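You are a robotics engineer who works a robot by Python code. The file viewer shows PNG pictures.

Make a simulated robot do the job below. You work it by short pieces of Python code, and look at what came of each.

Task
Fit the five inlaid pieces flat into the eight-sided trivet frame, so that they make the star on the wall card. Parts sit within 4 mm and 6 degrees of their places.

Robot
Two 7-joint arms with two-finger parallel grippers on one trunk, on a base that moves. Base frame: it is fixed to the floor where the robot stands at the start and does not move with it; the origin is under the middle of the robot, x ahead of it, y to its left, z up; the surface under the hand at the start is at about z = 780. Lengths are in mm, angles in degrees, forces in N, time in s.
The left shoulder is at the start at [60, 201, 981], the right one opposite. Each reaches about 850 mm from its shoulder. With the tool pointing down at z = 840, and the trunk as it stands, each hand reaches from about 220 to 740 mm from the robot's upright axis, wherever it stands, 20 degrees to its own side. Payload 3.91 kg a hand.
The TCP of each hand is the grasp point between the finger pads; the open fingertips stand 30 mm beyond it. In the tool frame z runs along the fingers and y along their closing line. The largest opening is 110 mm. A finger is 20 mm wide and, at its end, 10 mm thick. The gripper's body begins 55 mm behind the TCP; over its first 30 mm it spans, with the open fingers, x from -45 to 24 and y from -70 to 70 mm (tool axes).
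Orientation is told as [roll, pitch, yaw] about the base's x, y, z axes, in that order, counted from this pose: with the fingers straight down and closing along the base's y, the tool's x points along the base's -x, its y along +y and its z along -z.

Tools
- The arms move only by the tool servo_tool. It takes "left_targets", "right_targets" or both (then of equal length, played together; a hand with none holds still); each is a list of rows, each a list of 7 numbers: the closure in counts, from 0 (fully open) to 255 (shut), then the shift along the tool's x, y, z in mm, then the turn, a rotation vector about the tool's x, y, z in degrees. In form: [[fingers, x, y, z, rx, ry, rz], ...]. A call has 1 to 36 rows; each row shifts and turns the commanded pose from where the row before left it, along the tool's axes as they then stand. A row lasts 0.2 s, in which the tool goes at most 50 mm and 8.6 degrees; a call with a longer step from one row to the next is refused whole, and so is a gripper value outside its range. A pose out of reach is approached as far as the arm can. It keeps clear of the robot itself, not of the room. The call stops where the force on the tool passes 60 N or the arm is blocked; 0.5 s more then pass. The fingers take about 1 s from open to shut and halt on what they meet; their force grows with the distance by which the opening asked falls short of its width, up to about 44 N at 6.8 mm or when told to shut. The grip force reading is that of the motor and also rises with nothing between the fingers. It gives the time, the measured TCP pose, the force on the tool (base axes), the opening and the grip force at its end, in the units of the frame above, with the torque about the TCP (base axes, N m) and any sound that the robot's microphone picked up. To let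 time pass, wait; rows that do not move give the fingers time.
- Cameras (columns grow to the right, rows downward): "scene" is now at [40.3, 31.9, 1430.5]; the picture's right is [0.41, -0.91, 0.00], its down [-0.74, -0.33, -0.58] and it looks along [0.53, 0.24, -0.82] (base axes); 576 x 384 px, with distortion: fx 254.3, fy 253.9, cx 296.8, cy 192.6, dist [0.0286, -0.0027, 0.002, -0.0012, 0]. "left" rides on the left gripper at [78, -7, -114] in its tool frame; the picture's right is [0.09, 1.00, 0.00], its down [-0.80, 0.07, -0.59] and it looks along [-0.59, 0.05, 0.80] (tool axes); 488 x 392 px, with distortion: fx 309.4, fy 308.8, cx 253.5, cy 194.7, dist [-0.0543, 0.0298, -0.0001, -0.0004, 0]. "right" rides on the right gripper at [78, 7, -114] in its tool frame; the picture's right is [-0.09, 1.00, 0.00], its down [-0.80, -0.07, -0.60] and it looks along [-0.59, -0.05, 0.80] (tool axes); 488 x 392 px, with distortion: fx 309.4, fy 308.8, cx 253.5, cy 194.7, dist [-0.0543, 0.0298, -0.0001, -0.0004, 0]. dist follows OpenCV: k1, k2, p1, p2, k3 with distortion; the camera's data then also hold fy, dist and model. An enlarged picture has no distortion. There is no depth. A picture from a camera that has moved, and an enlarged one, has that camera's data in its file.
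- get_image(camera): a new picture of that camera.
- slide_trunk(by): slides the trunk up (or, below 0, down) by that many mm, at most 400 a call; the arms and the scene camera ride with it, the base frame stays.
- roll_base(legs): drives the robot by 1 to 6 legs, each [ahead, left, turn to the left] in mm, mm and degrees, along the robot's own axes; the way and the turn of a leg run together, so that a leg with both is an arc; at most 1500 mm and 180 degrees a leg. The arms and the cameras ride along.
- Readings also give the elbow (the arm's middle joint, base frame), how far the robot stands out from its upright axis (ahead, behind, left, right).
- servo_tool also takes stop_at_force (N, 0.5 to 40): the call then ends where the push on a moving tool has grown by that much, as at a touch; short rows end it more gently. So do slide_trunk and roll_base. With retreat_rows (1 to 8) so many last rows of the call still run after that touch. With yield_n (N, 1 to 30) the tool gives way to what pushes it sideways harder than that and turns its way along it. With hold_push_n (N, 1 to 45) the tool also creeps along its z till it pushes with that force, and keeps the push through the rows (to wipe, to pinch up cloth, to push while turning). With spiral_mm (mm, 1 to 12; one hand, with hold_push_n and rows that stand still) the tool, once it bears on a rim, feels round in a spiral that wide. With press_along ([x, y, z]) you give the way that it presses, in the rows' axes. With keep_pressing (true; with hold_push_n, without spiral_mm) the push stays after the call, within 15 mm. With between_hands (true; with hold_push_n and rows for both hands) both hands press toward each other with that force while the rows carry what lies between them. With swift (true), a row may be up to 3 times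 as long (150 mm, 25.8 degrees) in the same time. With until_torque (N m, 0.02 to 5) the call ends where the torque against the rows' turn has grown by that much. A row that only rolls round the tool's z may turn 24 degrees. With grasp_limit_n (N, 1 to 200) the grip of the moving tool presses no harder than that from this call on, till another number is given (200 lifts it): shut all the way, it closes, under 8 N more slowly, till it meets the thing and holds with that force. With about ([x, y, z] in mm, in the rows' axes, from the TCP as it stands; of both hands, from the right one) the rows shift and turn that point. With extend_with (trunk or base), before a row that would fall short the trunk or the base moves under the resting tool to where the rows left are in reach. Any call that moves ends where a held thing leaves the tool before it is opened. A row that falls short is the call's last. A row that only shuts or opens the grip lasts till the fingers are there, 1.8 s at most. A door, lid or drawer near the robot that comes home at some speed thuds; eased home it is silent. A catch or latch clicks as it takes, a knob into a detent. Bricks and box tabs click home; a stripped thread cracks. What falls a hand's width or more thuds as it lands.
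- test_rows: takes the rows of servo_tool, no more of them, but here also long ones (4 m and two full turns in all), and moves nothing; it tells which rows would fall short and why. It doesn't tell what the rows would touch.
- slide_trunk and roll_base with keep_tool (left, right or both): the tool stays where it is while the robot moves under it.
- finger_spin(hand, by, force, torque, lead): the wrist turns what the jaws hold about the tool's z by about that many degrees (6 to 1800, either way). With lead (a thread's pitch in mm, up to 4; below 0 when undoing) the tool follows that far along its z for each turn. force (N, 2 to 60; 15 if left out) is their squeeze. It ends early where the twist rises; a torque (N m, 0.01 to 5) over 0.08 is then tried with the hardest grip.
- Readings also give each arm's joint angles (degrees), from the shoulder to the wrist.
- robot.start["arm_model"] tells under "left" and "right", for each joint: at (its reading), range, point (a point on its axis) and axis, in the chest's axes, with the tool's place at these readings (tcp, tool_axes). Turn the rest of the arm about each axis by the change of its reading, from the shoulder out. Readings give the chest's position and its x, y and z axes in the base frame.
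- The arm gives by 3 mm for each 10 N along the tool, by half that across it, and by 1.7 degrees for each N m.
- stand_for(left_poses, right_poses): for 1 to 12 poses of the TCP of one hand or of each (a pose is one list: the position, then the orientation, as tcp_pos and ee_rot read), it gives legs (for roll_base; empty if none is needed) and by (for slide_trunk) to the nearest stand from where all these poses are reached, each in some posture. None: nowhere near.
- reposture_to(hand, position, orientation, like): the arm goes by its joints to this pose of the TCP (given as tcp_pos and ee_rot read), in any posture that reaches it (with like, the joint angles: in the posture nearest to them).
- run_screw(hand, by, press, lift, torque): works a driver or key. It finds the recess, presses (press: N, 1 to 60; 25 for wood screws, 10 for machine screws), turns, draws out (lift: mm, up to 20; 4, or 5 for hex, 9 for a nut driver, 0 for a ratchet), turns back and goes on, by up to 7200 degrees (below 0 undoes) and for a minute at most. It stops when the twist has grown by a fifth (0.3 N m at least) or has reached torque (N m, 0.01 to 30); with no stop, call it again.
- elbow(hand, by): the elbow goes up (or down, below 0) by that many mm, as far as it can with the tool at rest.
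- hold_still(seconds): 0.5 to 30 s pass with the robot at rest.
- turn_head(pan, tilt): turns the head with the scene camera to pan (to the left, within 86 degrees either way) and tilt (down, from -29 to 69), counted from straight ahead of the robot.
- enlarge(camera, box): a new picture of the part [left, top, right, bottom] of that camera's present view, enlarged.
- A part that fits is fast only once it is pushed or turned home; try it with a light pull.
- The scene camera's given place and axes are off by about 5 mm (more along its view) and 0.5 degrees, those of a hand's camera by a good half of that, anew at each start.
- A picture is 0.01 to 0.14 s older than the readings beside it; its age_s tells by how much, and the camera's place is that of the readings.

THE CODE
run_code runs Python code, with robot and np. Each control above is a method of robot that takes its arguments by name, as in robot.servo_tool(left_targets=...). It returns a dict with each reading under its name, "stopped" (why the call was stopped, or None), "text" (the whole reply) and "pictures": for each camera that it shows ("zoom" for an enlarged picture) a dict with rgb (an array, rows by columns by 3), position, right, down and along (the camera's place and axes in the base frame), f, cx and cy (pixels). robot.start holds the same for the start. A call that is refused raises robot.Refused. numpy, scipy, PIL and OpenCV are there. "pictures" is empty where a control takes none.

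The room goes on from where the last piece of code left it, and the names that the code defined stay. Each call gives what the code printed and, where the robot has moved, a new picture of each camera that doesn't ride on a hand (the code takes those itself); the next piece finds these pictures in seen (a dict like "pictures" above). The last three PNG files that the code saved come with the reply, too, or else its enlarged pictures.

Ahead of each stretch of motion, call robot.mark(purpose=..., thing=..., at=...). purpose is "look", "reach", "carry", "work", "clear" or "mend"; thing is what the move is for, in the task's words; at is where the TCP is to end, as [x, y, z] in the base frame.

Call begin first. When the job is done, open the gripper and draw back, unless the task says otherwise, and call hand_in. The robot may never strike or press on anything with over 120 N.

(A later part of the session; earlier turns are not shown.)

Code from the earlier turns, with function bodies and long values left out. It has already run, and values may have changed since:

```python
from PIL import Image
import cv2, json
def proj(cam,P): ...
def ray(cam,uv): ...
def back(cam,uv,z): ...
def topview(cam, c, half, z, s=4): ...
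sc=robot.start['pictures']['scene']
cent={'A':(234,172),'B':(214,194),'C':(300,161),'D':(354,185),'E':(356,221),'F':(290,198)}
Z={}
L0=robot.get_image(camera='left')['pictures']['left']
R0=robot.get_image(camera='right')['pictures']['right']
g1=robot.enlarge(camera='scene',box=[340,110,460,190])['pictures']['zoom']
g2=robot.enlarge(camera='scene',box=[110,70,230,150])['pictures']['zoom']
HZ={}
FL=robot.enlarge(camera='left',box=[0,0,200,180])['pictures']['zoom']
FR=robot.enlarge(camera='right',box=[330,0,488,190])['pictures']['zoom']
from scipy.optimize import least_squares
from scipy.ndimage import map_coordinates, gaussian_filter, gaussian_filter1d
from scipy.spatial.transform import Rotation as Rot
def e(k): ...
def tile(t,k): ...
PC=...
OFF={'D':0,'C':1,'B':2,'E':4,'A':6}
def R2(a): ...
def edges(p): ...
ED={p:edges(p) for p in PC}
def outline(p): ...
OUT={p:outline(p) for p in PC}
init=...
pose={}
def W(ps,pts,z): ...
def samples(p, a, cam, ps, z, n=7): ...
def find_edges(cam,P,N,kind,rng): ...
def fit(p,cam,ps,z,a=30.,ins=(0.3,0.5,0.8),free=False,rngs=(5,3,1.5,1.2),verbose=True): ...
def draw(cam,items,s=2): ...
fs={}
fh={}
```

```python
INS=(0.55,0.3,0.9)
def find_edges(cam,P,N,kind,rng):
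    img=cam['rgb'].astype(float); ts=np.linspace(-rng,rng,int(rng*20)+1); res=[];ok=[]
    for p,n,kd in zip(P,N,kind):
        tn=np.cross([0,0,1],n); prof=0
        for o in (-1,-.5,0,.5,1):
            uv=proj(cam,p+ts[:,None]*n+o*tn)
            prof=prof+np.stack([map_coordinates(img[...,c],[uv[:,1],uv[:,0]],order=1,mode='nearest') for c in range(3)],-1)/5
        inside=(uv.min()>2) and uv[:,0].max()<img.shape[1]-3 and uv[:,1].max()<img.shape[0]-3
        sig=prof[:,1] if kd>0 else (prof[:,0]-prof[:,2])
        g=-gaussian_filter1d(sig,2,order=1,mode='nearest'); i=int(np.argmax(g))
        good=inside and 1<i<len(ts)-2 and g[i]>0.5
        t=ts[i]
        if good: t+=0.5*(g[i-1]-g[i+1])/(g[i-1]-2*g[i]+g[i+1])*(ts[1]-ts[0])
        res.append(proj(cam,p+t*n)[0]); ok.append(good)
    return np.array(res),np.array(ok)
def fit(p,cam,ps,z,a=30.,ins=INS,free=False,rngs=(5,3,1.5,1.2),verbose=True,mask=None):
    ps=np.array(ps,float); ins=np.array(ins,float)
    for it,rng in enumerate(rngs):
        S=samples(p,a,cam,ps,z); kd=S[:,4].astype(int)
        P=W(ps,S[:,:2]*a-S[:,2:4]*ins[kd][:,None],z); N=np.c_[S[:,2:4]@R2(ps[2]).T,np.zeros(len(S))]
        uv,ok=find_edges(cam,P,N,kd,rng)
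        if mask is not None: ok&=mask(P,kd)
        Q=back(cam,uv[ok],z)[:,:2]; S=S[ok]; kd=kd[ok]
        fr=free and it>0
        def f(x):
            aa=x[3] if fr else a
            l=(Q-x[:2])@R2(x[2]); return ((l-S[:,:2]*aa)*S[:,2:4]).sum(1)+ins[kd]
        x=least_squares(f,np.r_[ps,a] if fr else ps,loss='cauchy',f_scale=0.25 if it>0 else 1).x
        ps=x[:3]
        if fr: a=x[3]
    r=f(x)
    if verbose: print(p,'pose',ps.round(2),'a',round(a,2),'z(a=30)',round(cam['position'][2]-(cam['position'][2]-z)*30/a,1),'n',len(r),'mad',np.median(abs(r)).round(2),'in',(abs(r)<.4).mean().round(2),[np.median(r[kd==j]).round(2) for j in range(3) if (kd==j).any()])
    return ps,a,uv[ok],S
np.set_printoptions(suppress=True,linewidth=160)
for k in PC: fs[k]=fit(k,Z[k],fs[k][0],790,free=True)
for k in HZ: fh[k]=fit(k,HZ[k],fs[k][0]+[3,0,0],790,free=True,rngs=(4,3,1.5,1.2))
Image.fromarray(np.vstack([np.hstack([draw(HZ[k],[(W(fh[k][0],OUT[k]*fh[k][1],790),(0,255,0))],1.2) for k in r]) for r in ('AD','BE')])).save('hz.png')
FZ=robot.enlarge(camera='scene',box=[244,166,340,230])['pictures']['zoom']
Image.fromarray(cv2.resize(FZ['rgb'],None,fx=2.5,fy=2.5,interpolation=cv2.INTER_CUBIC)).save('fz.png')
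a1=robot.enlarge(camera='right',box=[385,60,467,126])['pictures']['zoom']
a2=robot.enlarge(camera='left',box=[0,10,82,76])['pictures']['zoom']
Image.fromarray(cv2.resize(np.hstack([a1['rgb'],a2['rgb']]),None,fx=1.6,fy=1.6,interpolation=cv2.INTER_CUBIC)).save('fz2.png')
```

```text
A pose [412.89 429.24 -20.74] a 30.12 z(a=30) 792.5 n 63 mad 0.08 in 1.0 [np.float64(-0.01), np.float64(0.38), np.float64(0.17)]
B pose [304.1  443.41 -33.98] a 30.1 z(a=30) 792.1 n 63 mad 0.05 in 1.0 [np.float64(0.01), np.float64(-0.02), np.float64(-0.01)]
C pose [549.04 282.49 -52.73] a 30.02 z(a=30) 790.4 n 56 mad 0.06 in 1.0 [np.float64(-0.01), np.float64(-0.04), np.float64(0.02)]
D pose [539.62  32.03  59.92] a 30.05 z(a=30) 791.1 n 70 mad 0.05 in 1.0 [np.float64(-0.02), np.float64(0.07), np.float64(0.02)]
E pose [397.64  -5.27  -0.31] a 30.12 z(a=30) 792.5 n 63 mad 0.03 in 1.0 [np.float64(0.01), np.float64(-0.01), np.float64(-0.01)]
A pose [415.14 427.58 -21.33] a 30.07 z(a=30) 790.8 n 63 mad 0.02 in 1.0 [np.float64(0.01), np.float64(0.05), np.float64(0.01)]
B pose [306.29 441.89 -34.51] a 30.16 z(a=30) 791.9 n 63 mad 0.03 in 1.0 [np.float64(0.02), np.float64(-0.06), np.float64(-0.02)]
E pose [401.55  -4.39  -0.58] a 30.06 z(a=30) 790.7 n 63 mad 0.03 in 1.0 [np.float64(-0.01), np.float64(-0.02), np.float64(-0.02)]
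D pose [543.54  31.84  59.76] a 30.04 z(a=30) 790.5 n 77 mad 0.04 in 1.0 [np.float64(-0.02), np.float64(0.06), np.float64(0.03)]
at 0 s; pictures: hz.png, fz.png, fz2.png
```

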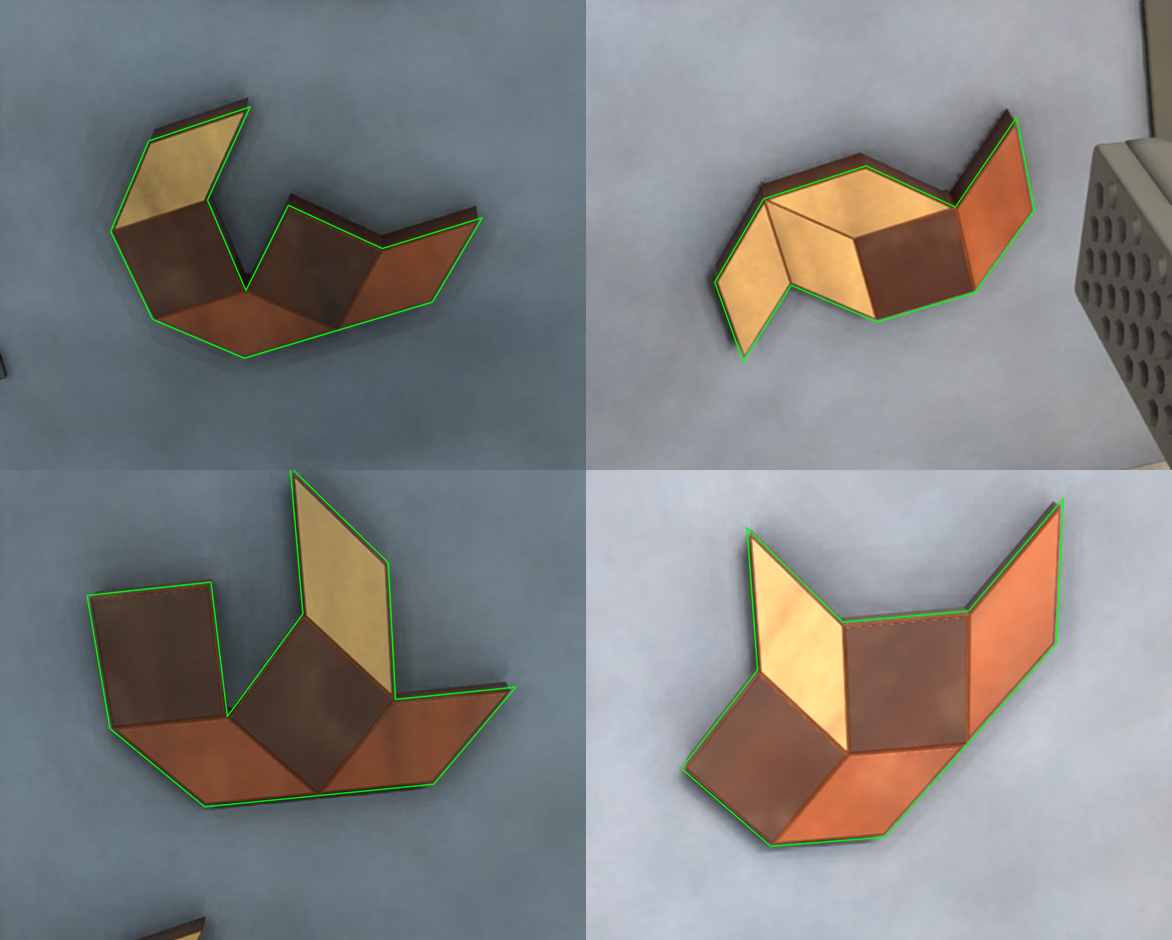

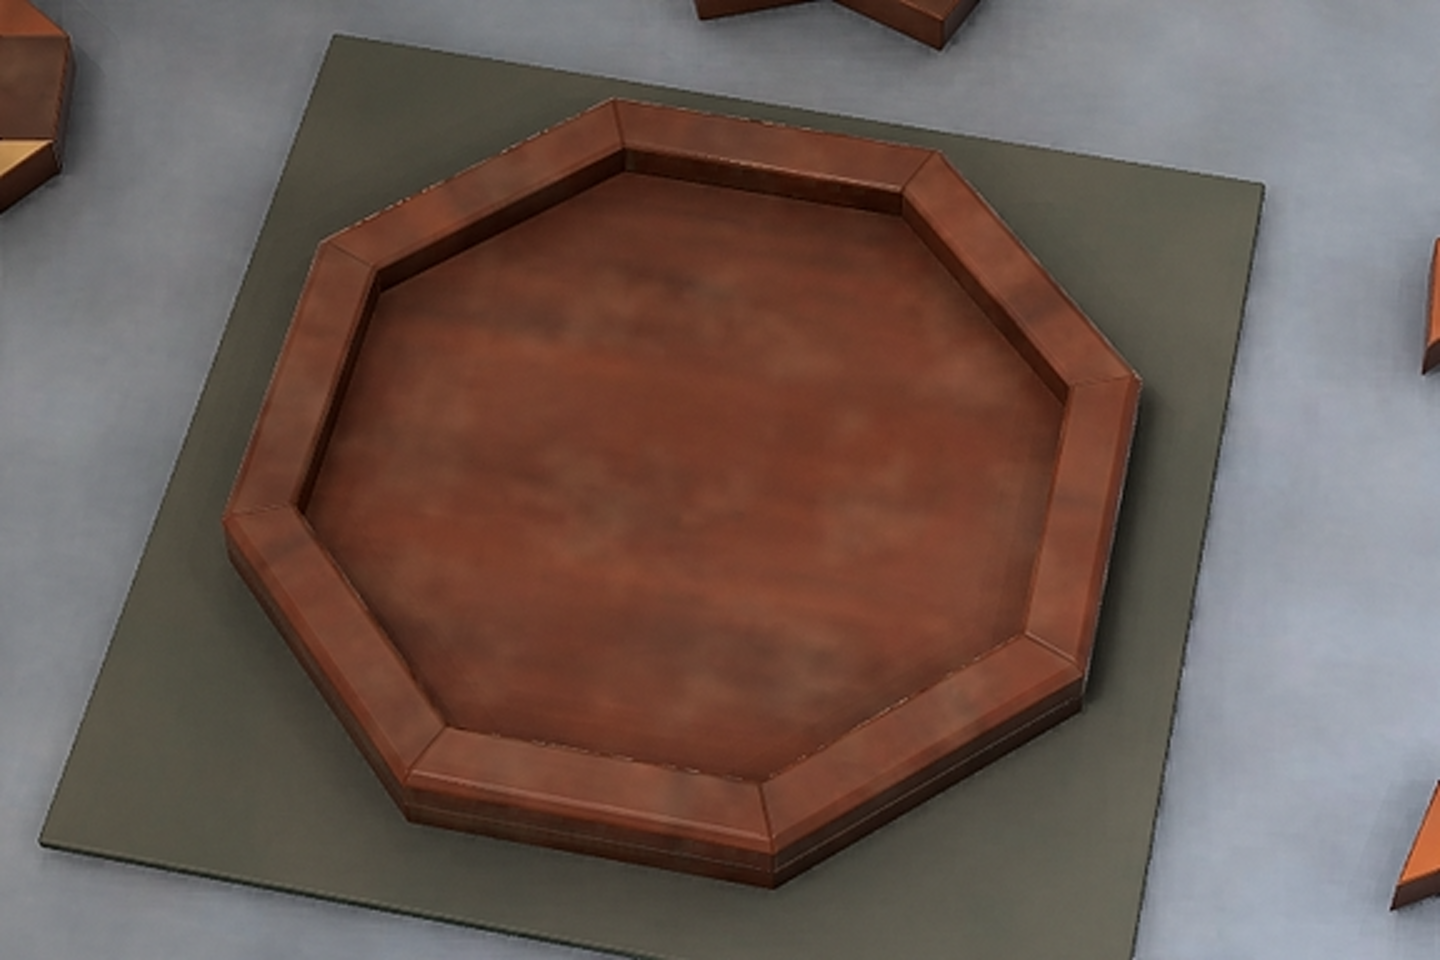

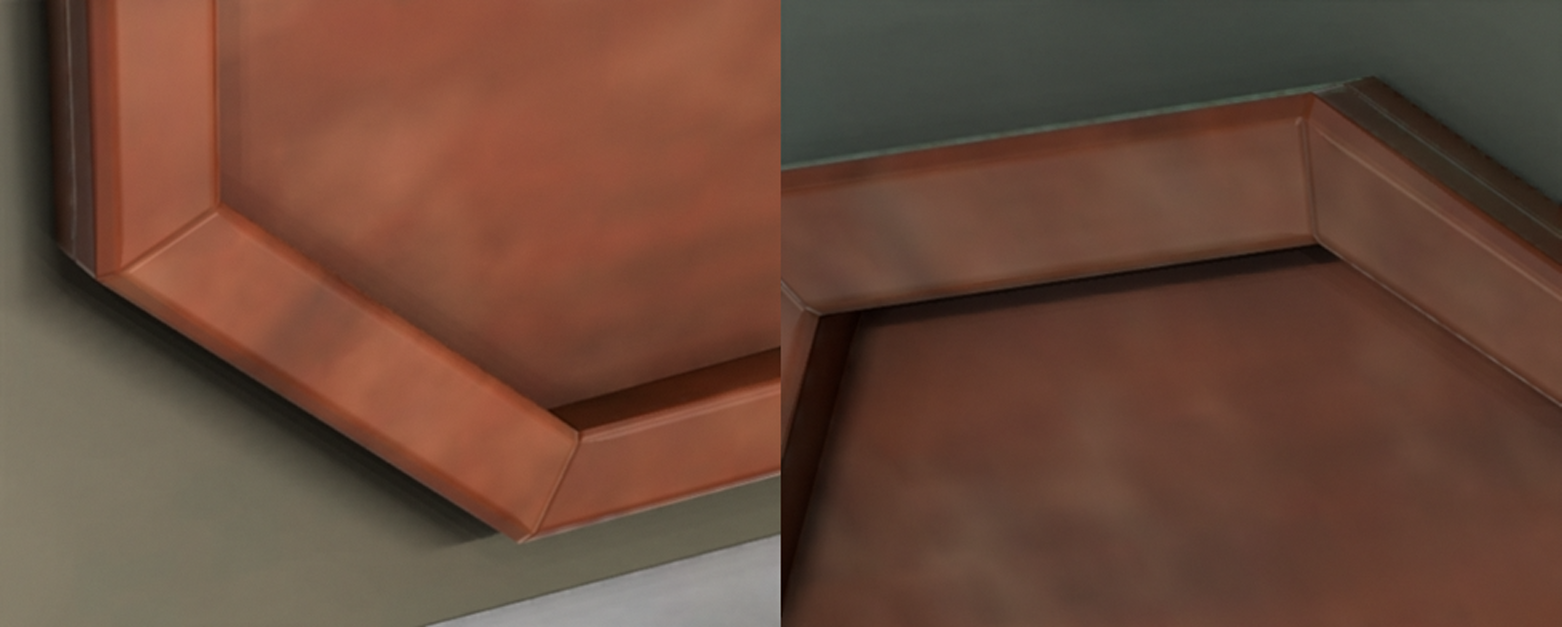

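```python
px=lambda p,s:(np.array(p,float)+.5)/s-.5
def height(cam,top,bot,ztop):
    P=back(cam,top,ztop)[0]
    r=least_squares(lambda h:proj(cam,P-[0,0,h[0]])[0]-bot,[10.]); return round(r.x[0],2)
for t,b in [((625,148),(626,171)),((903,191),(902,213)),((405,787),(412,820)),((775,853),(775,888)),((1083,675),(1083,710)),((775,853),(775,870))]:
    print(height(FZ,px(t,2.5),px(b,2.5),797))
print('right cam depth',height(a1,px((582,434),1.6),px((549,409),1.6),797), 'left', height(a2,px((818-781,314),1.6),px((862-781,324),1.6),797))
# piece thickness
print('piece',height(HZ['A'],px((596,275),1.5),px((595,259),1.5),791),height(HZ['A'],px((188,178),1.5),px((193,162),1.5),791),height(HZ['D'],px((1082-732,209),1.5),px((1076-732,192),1.5),791),height(HZ['D'],px((1269-732,154),1.5),px((1259-732,136),1.5),791))
inn=[(625,148),(903,191),(1068,388),(1025,633),(762,783),(445,728),(298,508),(378,270)]
for z in (795,797,799):
    Q=back(FZ,px(inn,2.5),z)[:,:2]; c=Q.mean(0); d=Q-c
    print(z,c.round(2),(np.linalg.norm(d,axis=1)*np.cos(np.pi/8)).round(2),((np.degrees(np.arctan2(d[:,1],d[:,0]))+22.5)%45).round(1))
# triangulate two inner corners between hand cameras and scene
def tri(obs):
    A=np.zeros((3,3));b=np.zeros(3)
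    for cam,uv in obs:
        d=ray(cam,uv)[0]; d/=np.linalg.norm(d); M=np.eye(3)-np.outer(d,d); A+=M; b+=M@cam['position']
    return np.linalg.solve(A,b)
print(tri([(a1,px((582,434),1.6)),(FZ,px(inn[1],2.5))]),tri([(a1,px((219,206),1.6)),(FZ,px(inn[2],2.5))]))
print(tri([(a2,px((1315-781,243),1.6)),(FZ,px(inn[5],2.5))]),tri([(a2,px((818-781,314),1.6)),(FZ,px(inn[4],2.5))]))
print(back(a1,px([(582,434),(219,206)],1.6),797),back(a2,px([(1315-781,243),(818-781,314)],1.6),797),back(FZ,px(inn,2.5),797))
```

```text
7.86
7.58
12.95
13.89
13.08
6.7
right cam depth 8.57 left 6.57
piece 8.64 9.49 9.21 9.99
795 [433.12 230.34] [73.27 73.75 73.01 74.1  73.57 74.26 73.41 73.6 ] [12.3 12.5 12.2 12.9 12.7 11.8 12.5 12.2]
797 [431.89 229.71] [73.04 73.52 72.78 73.86 73.34 74.02 73.18 73.37] [12.3 12.5 12.2 12.9 12.7 11.8 12.5 12.2]
799 [430.65 229.09] [72.81 73.29 72.55 73.63 73.11 73.79 72.95 73.14] [12.3 12.5 12.2 12.9 12.7 11.8 12.5 12.2]
[516.56903321 218.95877514 790.67670934] [484.66120702 168.17505017 787.29305941]
[353.78589278 243.98727408 798.20605984] [367.4537562  184.028113   796.63020749]
[[515.20945418 216.55828809 797.        ]
 [482.4269231  164.99963621 797.        ]] [[355.13959636 242.74495248 797.        ]
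 [367.59697926 184.17092792 797.        ]] [[496.77416877 274.87204774 797.        ]
 [510.26539352 215.94500954 797.        ]
 [476.76363652 164.97112519 797.        ]
 [418.57731777 150.87736456 797.        ]
 [367.00602959 183.97666456 797.        ]
 [353.15627725 244.59087492 797.        ]
 [386.47580997 294.6132974  797.        ]
 [446.07266211 307.85235785 797.        ]]
at 0 s; pictures: none, as the robot has not moved
```

```python
def Rtool(rpy): return Rot.from_euler('xyz',rpy,degrees=True).as_matrix()@np.diag([-1.,1,-1])
st=robot.start
ims=[];FT={}
for h,boxes in (('left',([95,110,177,176],[335,130,417,196])),('right',([90,130,172,196],[335,110,417,176]))):
    T=np.array(st[h+'_tcp_pos']);R=Rtool(st[h+'_ee_rot']);g=st[h+'_finger_gap']/2
    cam=L0 if h=='left' else R0
    print(h,'cam in tool',(R.T@(cam['position']-T)).round(2),(R.T@cam['along']).round(4),(R.T@cam['right']).round(4))
    row=[]
    for sgn,b in zip((-1,1),boxes):
        c=robot.enlarge(camera=h,box=b)['pictures']['zoom'];FT[h,sgn]=c
        P=np.array([[10,sgn*g,-10],[10,sgn*g,30],[-10,sgn*g,30],[-10,sgn*g,-10]])@R.T+T
        P2=np.array([[10,sgn*g,30],[10,sgn*(g+10),30],[10,sgn*(g+10),10],[10,sgn*g,10]])@R.T+T
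        row.append(draw(c,[(P,(0,255,0)),(P2,(255,255,0))],1.5))
    ims.append(np.hstack(row))
Image.fromarray(np.vstack(ims)).save('ft.png')
def inpoly(P,q): return cv2.pointPolygonTest(P.astype(np.float32),(float(q[0]),float(q[1])),True)
GR={}
for p in PC:
    O=OUT[p]*30; n=len(O); M=cv2.moments(O.astype(np.float32)); com=np.array([M['m10'],M['m01']])/M['m00']; GR[p]=[]
    print(p,'com',com.round(1))
    for i in range(n):
        for j in range(i+1,n):
            d=(O[(i+1)%n]-O[i])/30; d2=(O[(j+1)%n]-O[j])/30
            if d@d2>-.99: continue
            nr=np.array([d[1],-d[0]]); w=(O[i]-O[j])@nr
            lo=max(O[i]@d,O[j]@d-30); hi=min(O[i]@d+30,O[j]@d)
            if w>1 and hi-lo>1:
                c=d*(lo+hi)/2+nr*((O[i]+O[j])@nr/2)
                print('  ',i,j,'w',round(w,1),'ov',round(hi-lo,1),'c',c.round(1),'nrm',round(np.degrees(np.arctan2(nr[1],nr[0]))),'com off',round((com-c)@d,1))
im=np.full((800,800,3),255,np.uint8)
cols={'A':(255,150,150),'B':(150,255,150),'C':(150,150,255),'D':(255,255,120),'E':(255,150,255)}
for p in PC:
    O=OUT[p]*30@R2(45*OFF[p]).T; uv=np.c_[400+O[:,0]*5,400-O[:,1]*5]
    cv2.fillPoly(im,[uv.astype(np.int32)],cols[p]); cv2.polylines(im,[uv.astype(np.int32)],True,(0,0,0),1)
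    for i in range(len(O)):
        a_,b_=uv[i],uv[(i+1)%len(O)]; d=(b_-a_)/150; m=(a_+b_)/2+np.array([d[1],-d[0]])*16
        cv2.putText(im,p+str(i),(int(m[0])-12,int(m[1])+5),0,.45,(0,0,0),1,cv2.LINE_AA)
Image.fromarray(im).save('lay.png')
```

```text
left cam in tool [  78.7    -7.1  -114.18] [-0.5927  0.0497  0.8039] [0.0881 0.9961 0.0035]
right cam in tool [  77.5     5.5  -114.77] [-0.593  -0.0525  0.8035] [-0.0895  0.996  -0.001 ]
A com [40.6 22. ]
   0 4 w 72.4 ov 30.0 c [36.2 15. ] nrm -135 com off -1.8
   1 6 w 93.6 ov 8.8 c [25.6 25.6] nrm -90 com off 15.0
   1 11 w 21.2 ov 8.8 c [ 25.6 -10.6] nrm -90 com off 15.0
   2 10 w 30.0 ov 30.0 c [51.2 -0. ] nrm -45 com off 8.0
   3 8 w 51.2 ov 8.8 c [46.8 25.6] nrm 0 com off -3.6
   5 7 w 21.2 ov 8.8 c [25.6 61.8] nrm 45 com off -38.8
   6 9 w 51.2 ov 8.8 c [25.6 46.8] nrm 90 com off -15.0
B com [38.  28.2]
   0 10 w 21.2 ov 8.8 c [10.6 25.6] nrm -45 com off 21.2
   1 8 w 51.2 ov 8.8 c [25.6 46.8] nrm -90 com off 12.4
   2 4 w 30.0 ov 30.0 c [51.2 -0. ] nrm 135 com off -10.6
   3 6 w 51.2 ov 8.8 c [51.2 15. ] nrm -135 com off -18.6
   4 10 w 72.4 ov 30.0 c [36.2 15. ] nrm -45 com off 10.6
   5 11 w 72.4 ov 30.0 c [36.2 15. ] nrm 0 com off 13.2
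   7 9 w 21.2 ov 8.8 c [25.6 61.8] nrm 45 com off -32.6
C com [38.6 14. ]
   0 6 w 21.2 ov 8.8 c [25.6 10.6] nrm -90 com off 13.0
   1 4 w 51.2 ov 8.8 c [51.2 15. ] nrm -135 com off -8.2
   2 8 w 72.4 ov 30.0 c [36.2 15. ] nrm -45 com off 1.0
   3 5 w 21.2 ov 8.8 c [61.8 25.6] nrm 0 com off -11.6
   3 9 w 72.4 ov 30.0 c [36.2 15. ] nrm 0 com off -1.0
   7 9 w 21.2 ov 8.8 c [10.6 25.6] nrm 0 com off -11.6
D com [36.2  0. ]
   0 2 w 21.2 ov 8.8 c [ 10.6 -25.6] nrm -180 com off -25.6
   1 6 w 93.6 ov 8.8 c [36.2 -0. ] nrm -135 com off -0.0
   3 8 w 42.4 ov 30.0 c [36.2  0. ] nrm -90 com off -0.0
   4 9 w 51.2 ov 8.8 c [36.2  0. ] nrm -45 com off -0.0
   5 7 w 21.2 ov 8.8 c [61.8 25.6] nrm 0 com off -25.6
E com [40.6 25.6]
   0 6 w 72.4 ov 30.0 c [15.  36.2] nrm -90 com off 25.6
   1 4 w 51.2 ov 8.8 c [51.2 15. ] nrm -135 com off -15.0
   2 9 w 51.2 ov 8.8 c [36.2  0. ] nrm -45 com off 21.2
   3 8 w 51.2 ov 8.8 c [46.8 25.6] nrm 0 com off -0.0
   5 7 w 21.2 ov 8.8 c [25.6 61.8] nrm 45 com off -36.2
at 0 s; pictures: ft.png, lay.png
```

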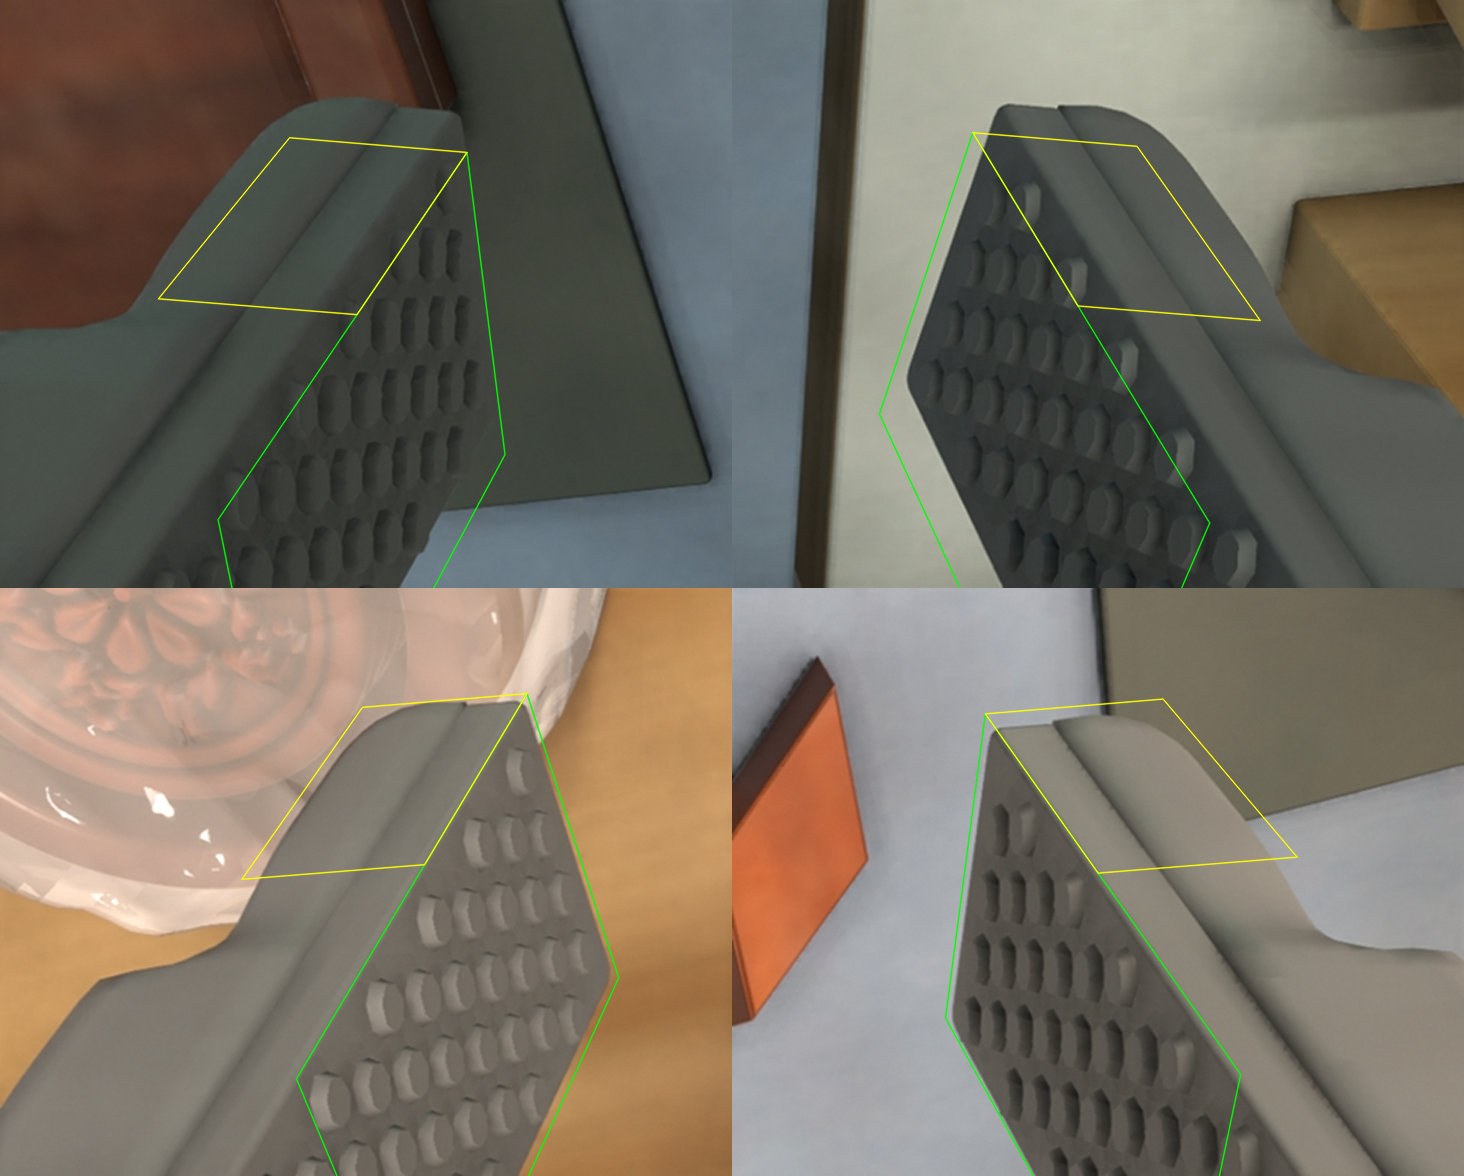

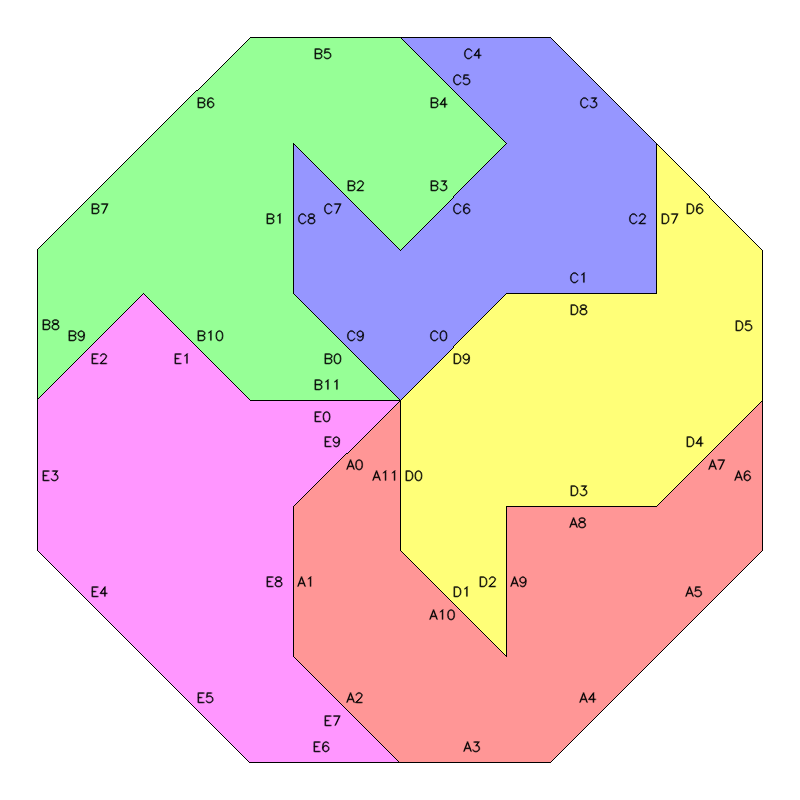

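```python
w1=robot.enlarge(camera='scene',box=[190,110,286,174])['pictures']['zoom']
w2=robot.enlarge(camera='scene',box=[350,135,446,199])['pictures']['zoom']
w3=robot.enlarge(camera='left',box=[290,170,390,250])['pictures']['zoom']
w4=robot.enlarge(camera='right',box=[200,170,300,250])['pictures']['zoom']
Image.fromarray(cv2.resize(np.hstack([w1['rgb'],w2['rgb']]),None,fx=1.4,fy=1.4,interpolation=cv2.INTER_CUBIC)).save('w1.png')
Image.fromarray(cv2.resize(np.hstack([w3['rgb'],w4['rgb']]),None,fx=1.5,fy=1.5,interpolation=cv2.INTER_CUBIC)).save('w2.png')
w5=robot.enlarge(camera='scene',box=[0,0,576,384])['pictures']['zoom']
Image.fromarray(cv2.resize(w5['rgb'],None,fx=2.5,fy=2.5,interpolation=cv2.INTER_CUBIC)).save('w5.png')
```

```text
at 0 s; pictures: w1.png, w2.png, w5.png
```

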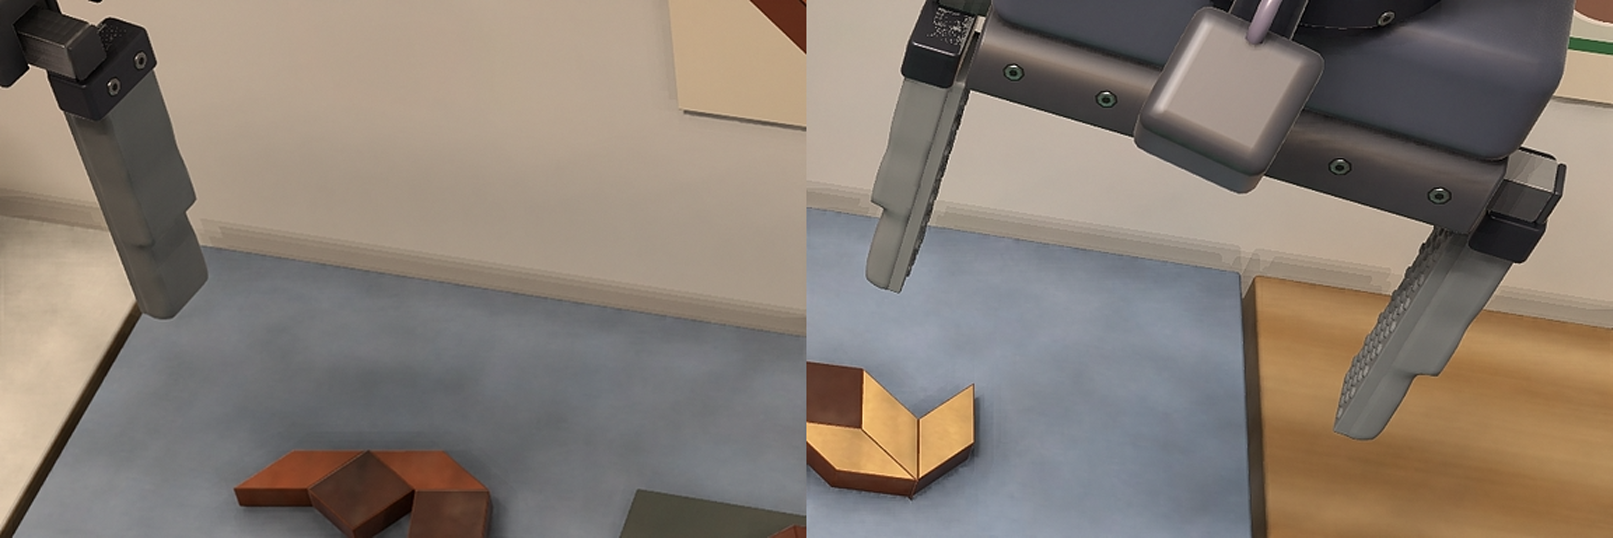

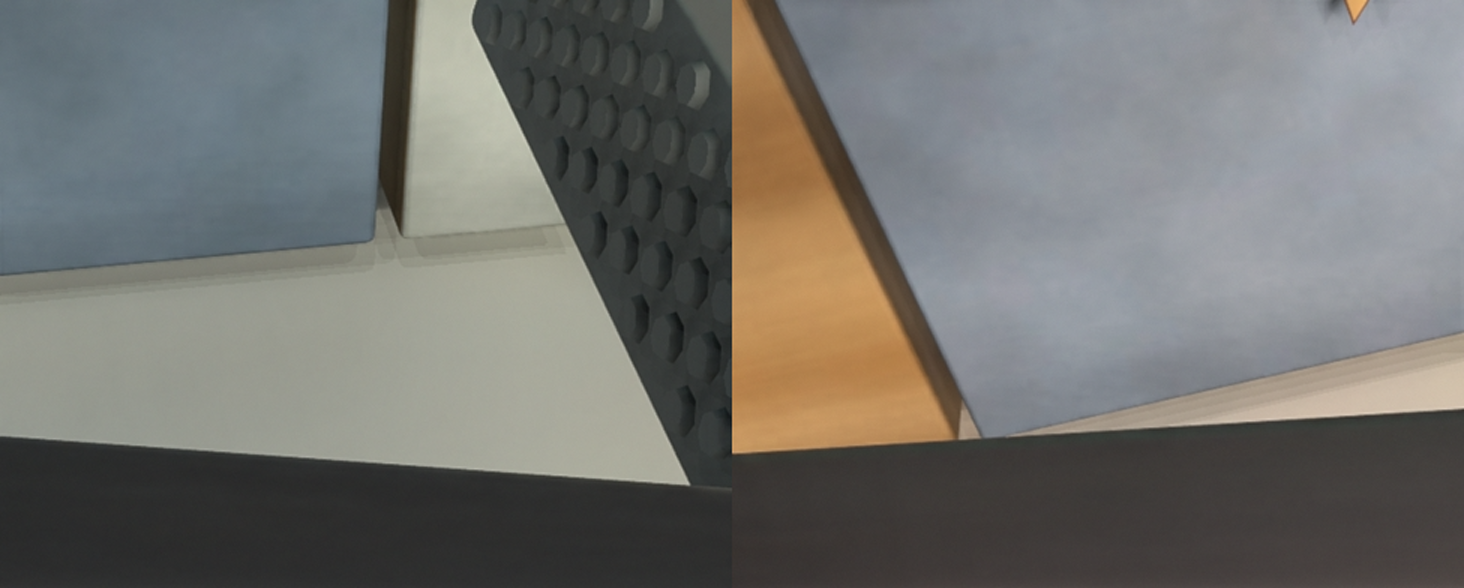

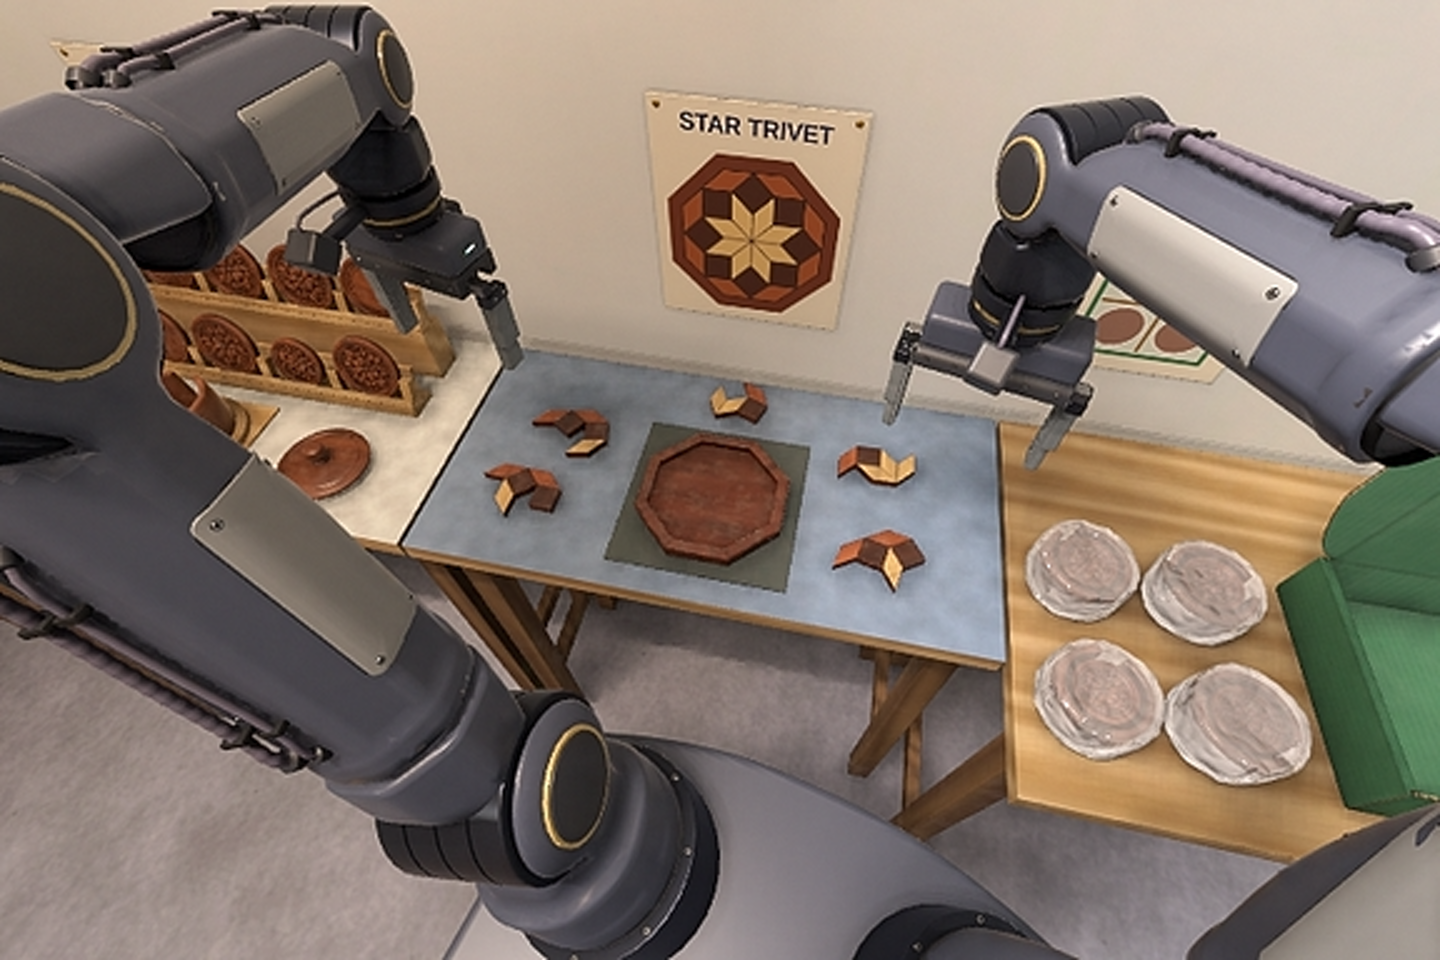

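```python
r=robot.get_image(camera='right'); print(r.keys(), r['text']); print(r['pictures']['right']['position'])
def to_rows(p0,R0,poses,grips):
    rows=[];p,R=np.array(p0,float),R0
    for (q,S),g in zip(poses,grips):
        rows.append([float(g)]+list(R.T@(q-p))+list(Rot.from_matrix(R.T@S).as_rotvec(degrees=True))); p,R=q,S
    return [[float(v) for v in x] for x in rows]
FC=np.array([435.,229.5]); FA=12.4
P0={k:fh[k][0].copy() for k in fh}; P0['C']=fs['C'][0]+[3,-0.5,-0.3]
G={'E':(np.array([17,36.21]),90.),'D':(np.array([36.21,0]),90.),'A':(np.array([36.21,15]),45.),'B':(np.array([36.21,15]),0.),'C':(np.array([36.21,15]),0.),'B2':(np.array([36.21,15]),-45.),'C2':(np.array([36.21,15]),-45.)}
def grasp(ps,g,near):
    c=R2(ps[2])@g[0]+ps[:2]; yaw=ps[2]+g[1]-90; yaw=(yaw-near+90)%180-90+near; return c,yaw
def seq(h,L):
    poses=[];last=0
    for p,y in L:
        n=int(abs(y-last)//90)+1
        for i in range(n): poses.append((np.array(p,float),Rtool([0,0,last+(y-last)*(i+1)/n])))
        last=y
    return to_rows(st[h+'_tcp_pos'],Rtool(st[h+'_ee_rot']),poses,[50]*len(poses))
m=3;phi=FA+45*m
for h,ks in (('right',['E','D']),('left',['A','B','C']),('left',['B2','C2'])):
    for k in ks:
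        p=k[0]; c,y=grasp(P0[p],G[k],0); turn=(phi+45*OFF[p]-P0[p][2]+180)%360-180
        c2,y2=grasp(np.r_[FC,P0[p][2]+turn],G[k],y+turn)
        print(k,c.round(1),round(y,1),'->',c2.round(1),round(y2,1))
        t=robot.test_rows(**{h+'_targets':seq(h,[(np.r_[c,880],y),(np.r_[c,816],y),(np.r_[c,870],y),(np.r_[c2,870],y2),(np.r_[c2,825],y2)])}); print('   ',t['text'])
```

```text
dict_keys(['stopped', 'text', 'taken', 'pictures']) taken
[ 368.     2.7 1145.4]
E [418.9  31.6] -0.6 -> [468.8 250.8] -32.6
    every row is in reach
D [561.8  63.1] 59.8 -> [404.5 249. ] 147.4
    every row is in reach
A [454.3 428.4] -66.3 -> [441.9 268.1] 12.4
    every row is in reach
B [344.6 433.7] 55.5 -> [428.1 190.9] -32.6
    every row is in reach
C [585.8 262.1] 37.0 -> [402.9 207.1] -77.6
    every row is in reach
B2 [344.6 433.7] 10.5 -> [428.1 190.9] -77.6
    every row is in reach
C2 [585.8 262.1] -8.0 -> [402.9 207.1] -122.6
    every row is in reach
at 0 s; pictures: scene
```

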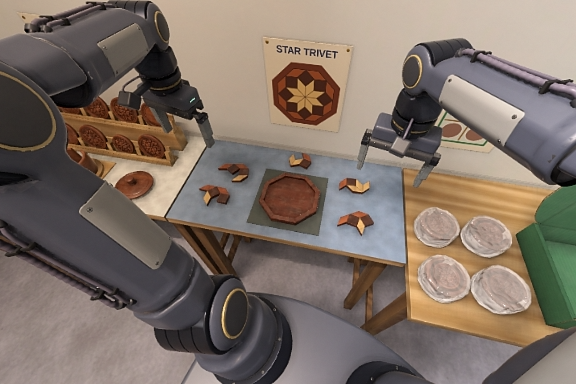

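```python
S_={'r':robot.start}
def upd(r):
    S_['r']=r; return r
def cur(h):
    r=S_['r']; return np.array(r[h+'_tcp_pos'],float),np.array(r[h+'_ee_rot'],float)
def cnt(gap): return float(np.clip((110-gap)/110*255,0,255))
def show(r,h):
    print('t',r['clock'],'stopped',r['stopped'],h,r[h+'_tcp_pos'],r[h+'_ee_rot'],'F',r[h+'_force'],'T',r[h+'_wrist_torque'],'gap',r[h+'_finger_gap'],'grip',r[h+'_grip_force'],'chest',r['chest position'])
    for l in r['text'].split('\n'):
        if ':' not in l or any(w in l for w in ('sound','short','heard')): print('  >',l)
def bez(C,s):
    C=[np.array(c,float) for c in C]
    while len(C)>1: C=[a*(1-s)+b*s for a,b in zip(C[:-1],C[1:])]
    return C[0]
def plan(h,ctrl,grip,n=None,vmax=42,wmax=8.2,nmin=3,rp=(0,0)):
    # ctrl: Bezier control points [x,y,z,yaw] after the present pose
    p,rpy=cur(h); y0=rpy[2]
    y0+=360*np.round((ctrl[0][3]-y0)/360)
    C=[np.r_[p,y0]]+[np.array(c,float) for c in ctrl]
    def ease(u,b=.3): # trapezoid speed
        v=1/(1-b); return v*u*u/(2*b) if u<b else (1-v*(1-u)**2/(2*b) if u>1-b else v*(u-b/2))
    ss=np.linspace(0,1,400); pts=np.array([bez(C,s) for s in ss]); d=np.diff(pts,axis=0)
    cost=np.r_[0,np.cumsum(np.maximum(np.linalg.norm(d[:,:3],axis=1)/vmax,abs(d[:,3])/wmax)+1e-9)]
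    N=n or max(nmin,int(np.ceil(cost[-1]/0.7)))
    poses=[]
    for i in range(1,N+1):
        u=ease(i/N); q=bez(C,np.interp(u*cost[-1],cost,ss))
        poses.append((q[:3],Rtool([rpy[0]*(1-u)+rp[0]*u,rpy[1]*(1-u)+rp[1]*u,q[3]])))
    gs=[grip(i/N) for i in range(1,N+1)] if callable(grip) else [grip]*N
    return to_rows(p,Rtool(rpy),poses,gs)
def go(h,ctrl,grip,kw={},**k):
    rows=plan(h,ctrl,grip,**k)
    r=upd(robot.servo_tool(**{h+'_targets':rows},**kw)); print(len(rows),'rows'); show(r,h); return r
def snap(h,box=None):
    c=(robot.get_image(camera=h)['pictures'][h] if box is None else robot.enlarge(camera=h,box=[int(v) for v in box])['pictures']['zoom'])
    return c
c,y=grasp(P0['E'],G['E'],0)
robot.mark(purpose='reach',thing='inlaid piece at the near right',at=[c[0],c[1],816])
r=go('right',[[c[0],c[1],940,y],[c[0],c[1],852,y]],cnt(88))
cE=snap('right'); T,rpy=cur('right'); R=Rtool(rpy)
print((R.T@(cE['position']-T)).round(2),(R.T@cE['along']).round(4),(R.T@cE['right']).round(4))
f1=fit('E',cE,P0['E'],791,free=True)
Image.fromarray(draw(cE,[(W(f1[0],OUT['E']*f1[1],791),(0,255,0))],2.5)).save('h.png')
```

```text
7 rows
t 2.5 stopped None right [418.9, 32.4, 853.9] [-0.1, -0.3, -0.4] F [-0.4, 0.1, -0.2] T [-0.01, -0.02, 0.04] gap 87.9 grip 0.1 chest [2.0, 1.1, 981.5]
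[  77.66    6.96 -113.02] [-0.5914 -0.0514  0.8047] [-0.0873  0.9962 -0.0006]
E pose [400.5   -3.09  -0.54] a 29.59 z(a=30) 788.6 n 63 mad 0.09 in 1.0 [np.float64(-0.0), np.float64(0.12), np.float64(0.07)]
at 2 s; pictures: scene, h.png
```

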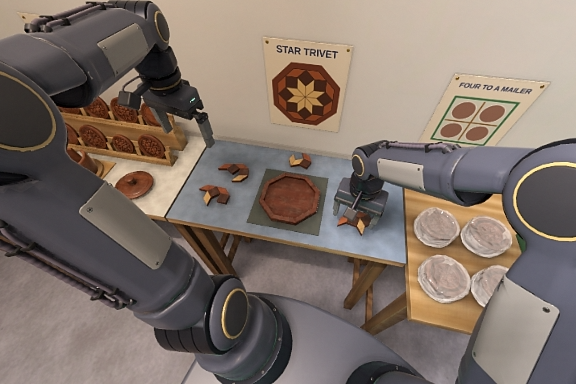

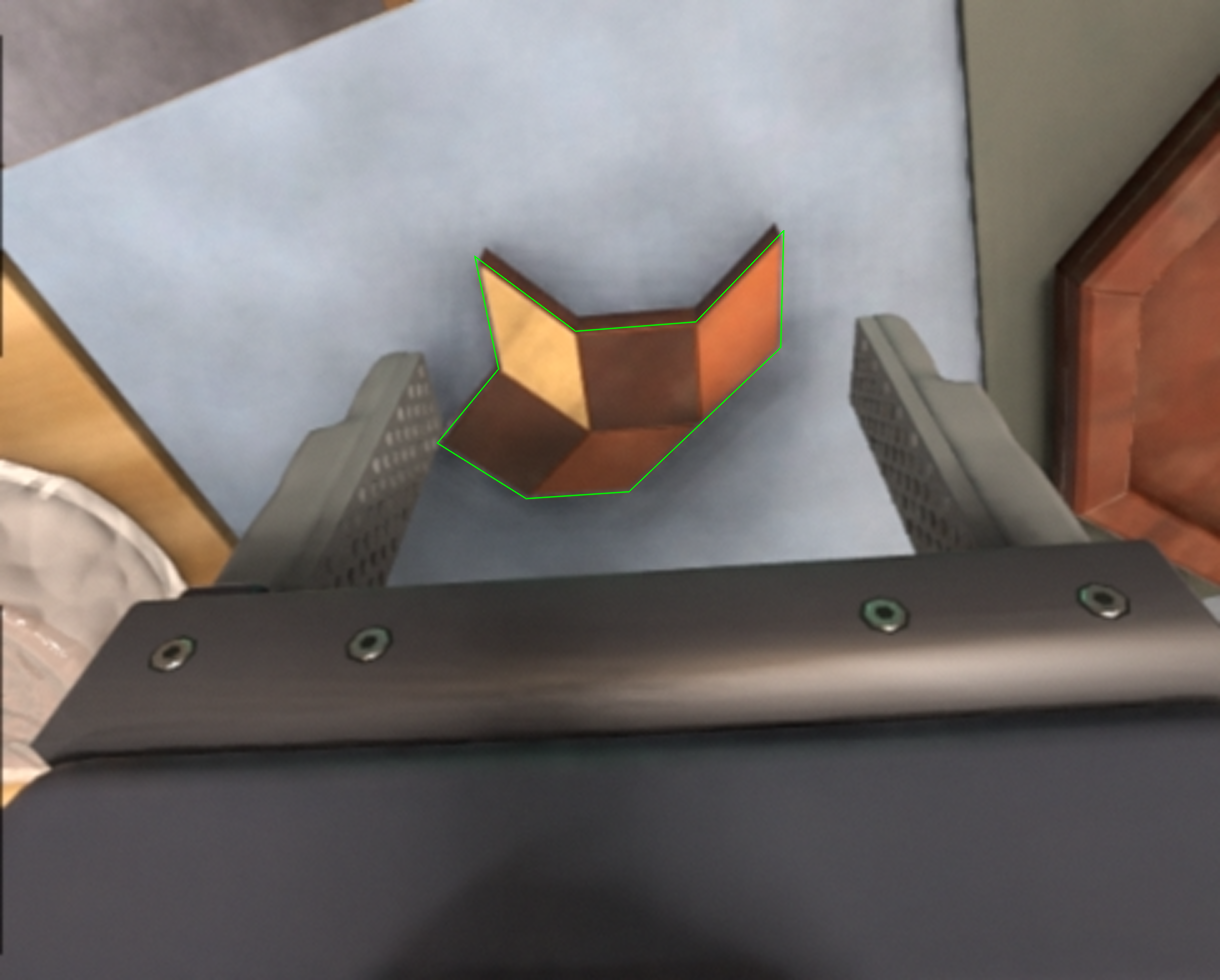

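```python
def zoom_on(h,P,margin=12):
    c=snap(h); uv=proj(c,P); lo=uv.min(0)-margin; hi=uv.max(0)+margin
    lo=np.maximum(lo,0); hi=np.minimum(hi,[488,392])
    return snap(h,[lo[0],lo[1],hi[0],hi[1]])
zE=zoom_on('right',W(f1[0],OUT['E']*30,790))
f2=fit('E',zE,f1[0],791,free=True)
print(zE['position'],zE['f'])
fa=snap('right',[120,125,202,191]); fb=snap('right',[315,110,397,176])
Image.fromarray(cv2.resize(np.hstack([fa['rgb'],fb['rgb']]),None,fx=1.5,fy=1.5,interpolation=cv2.INTER_CUBIC)).save('ft.png')
Image.fromarray(cv2.resize(zE['rgb'],None,fx=2.5,fy=2.5,interpolation=cv2.INTER_CUBIC)).save('h.png')
```

```text
E pose [400.79  -3.01  -0.48] a 29.62 z(a=30) 788.8 n 63 mad 0.02 in 1.0 [np.float64(0.01), np.float64(-0.03), np.float64(0.01)]
[340.7  40.1 966.5] 907.5
at 2 s; pictures: ft.png, h.png
```

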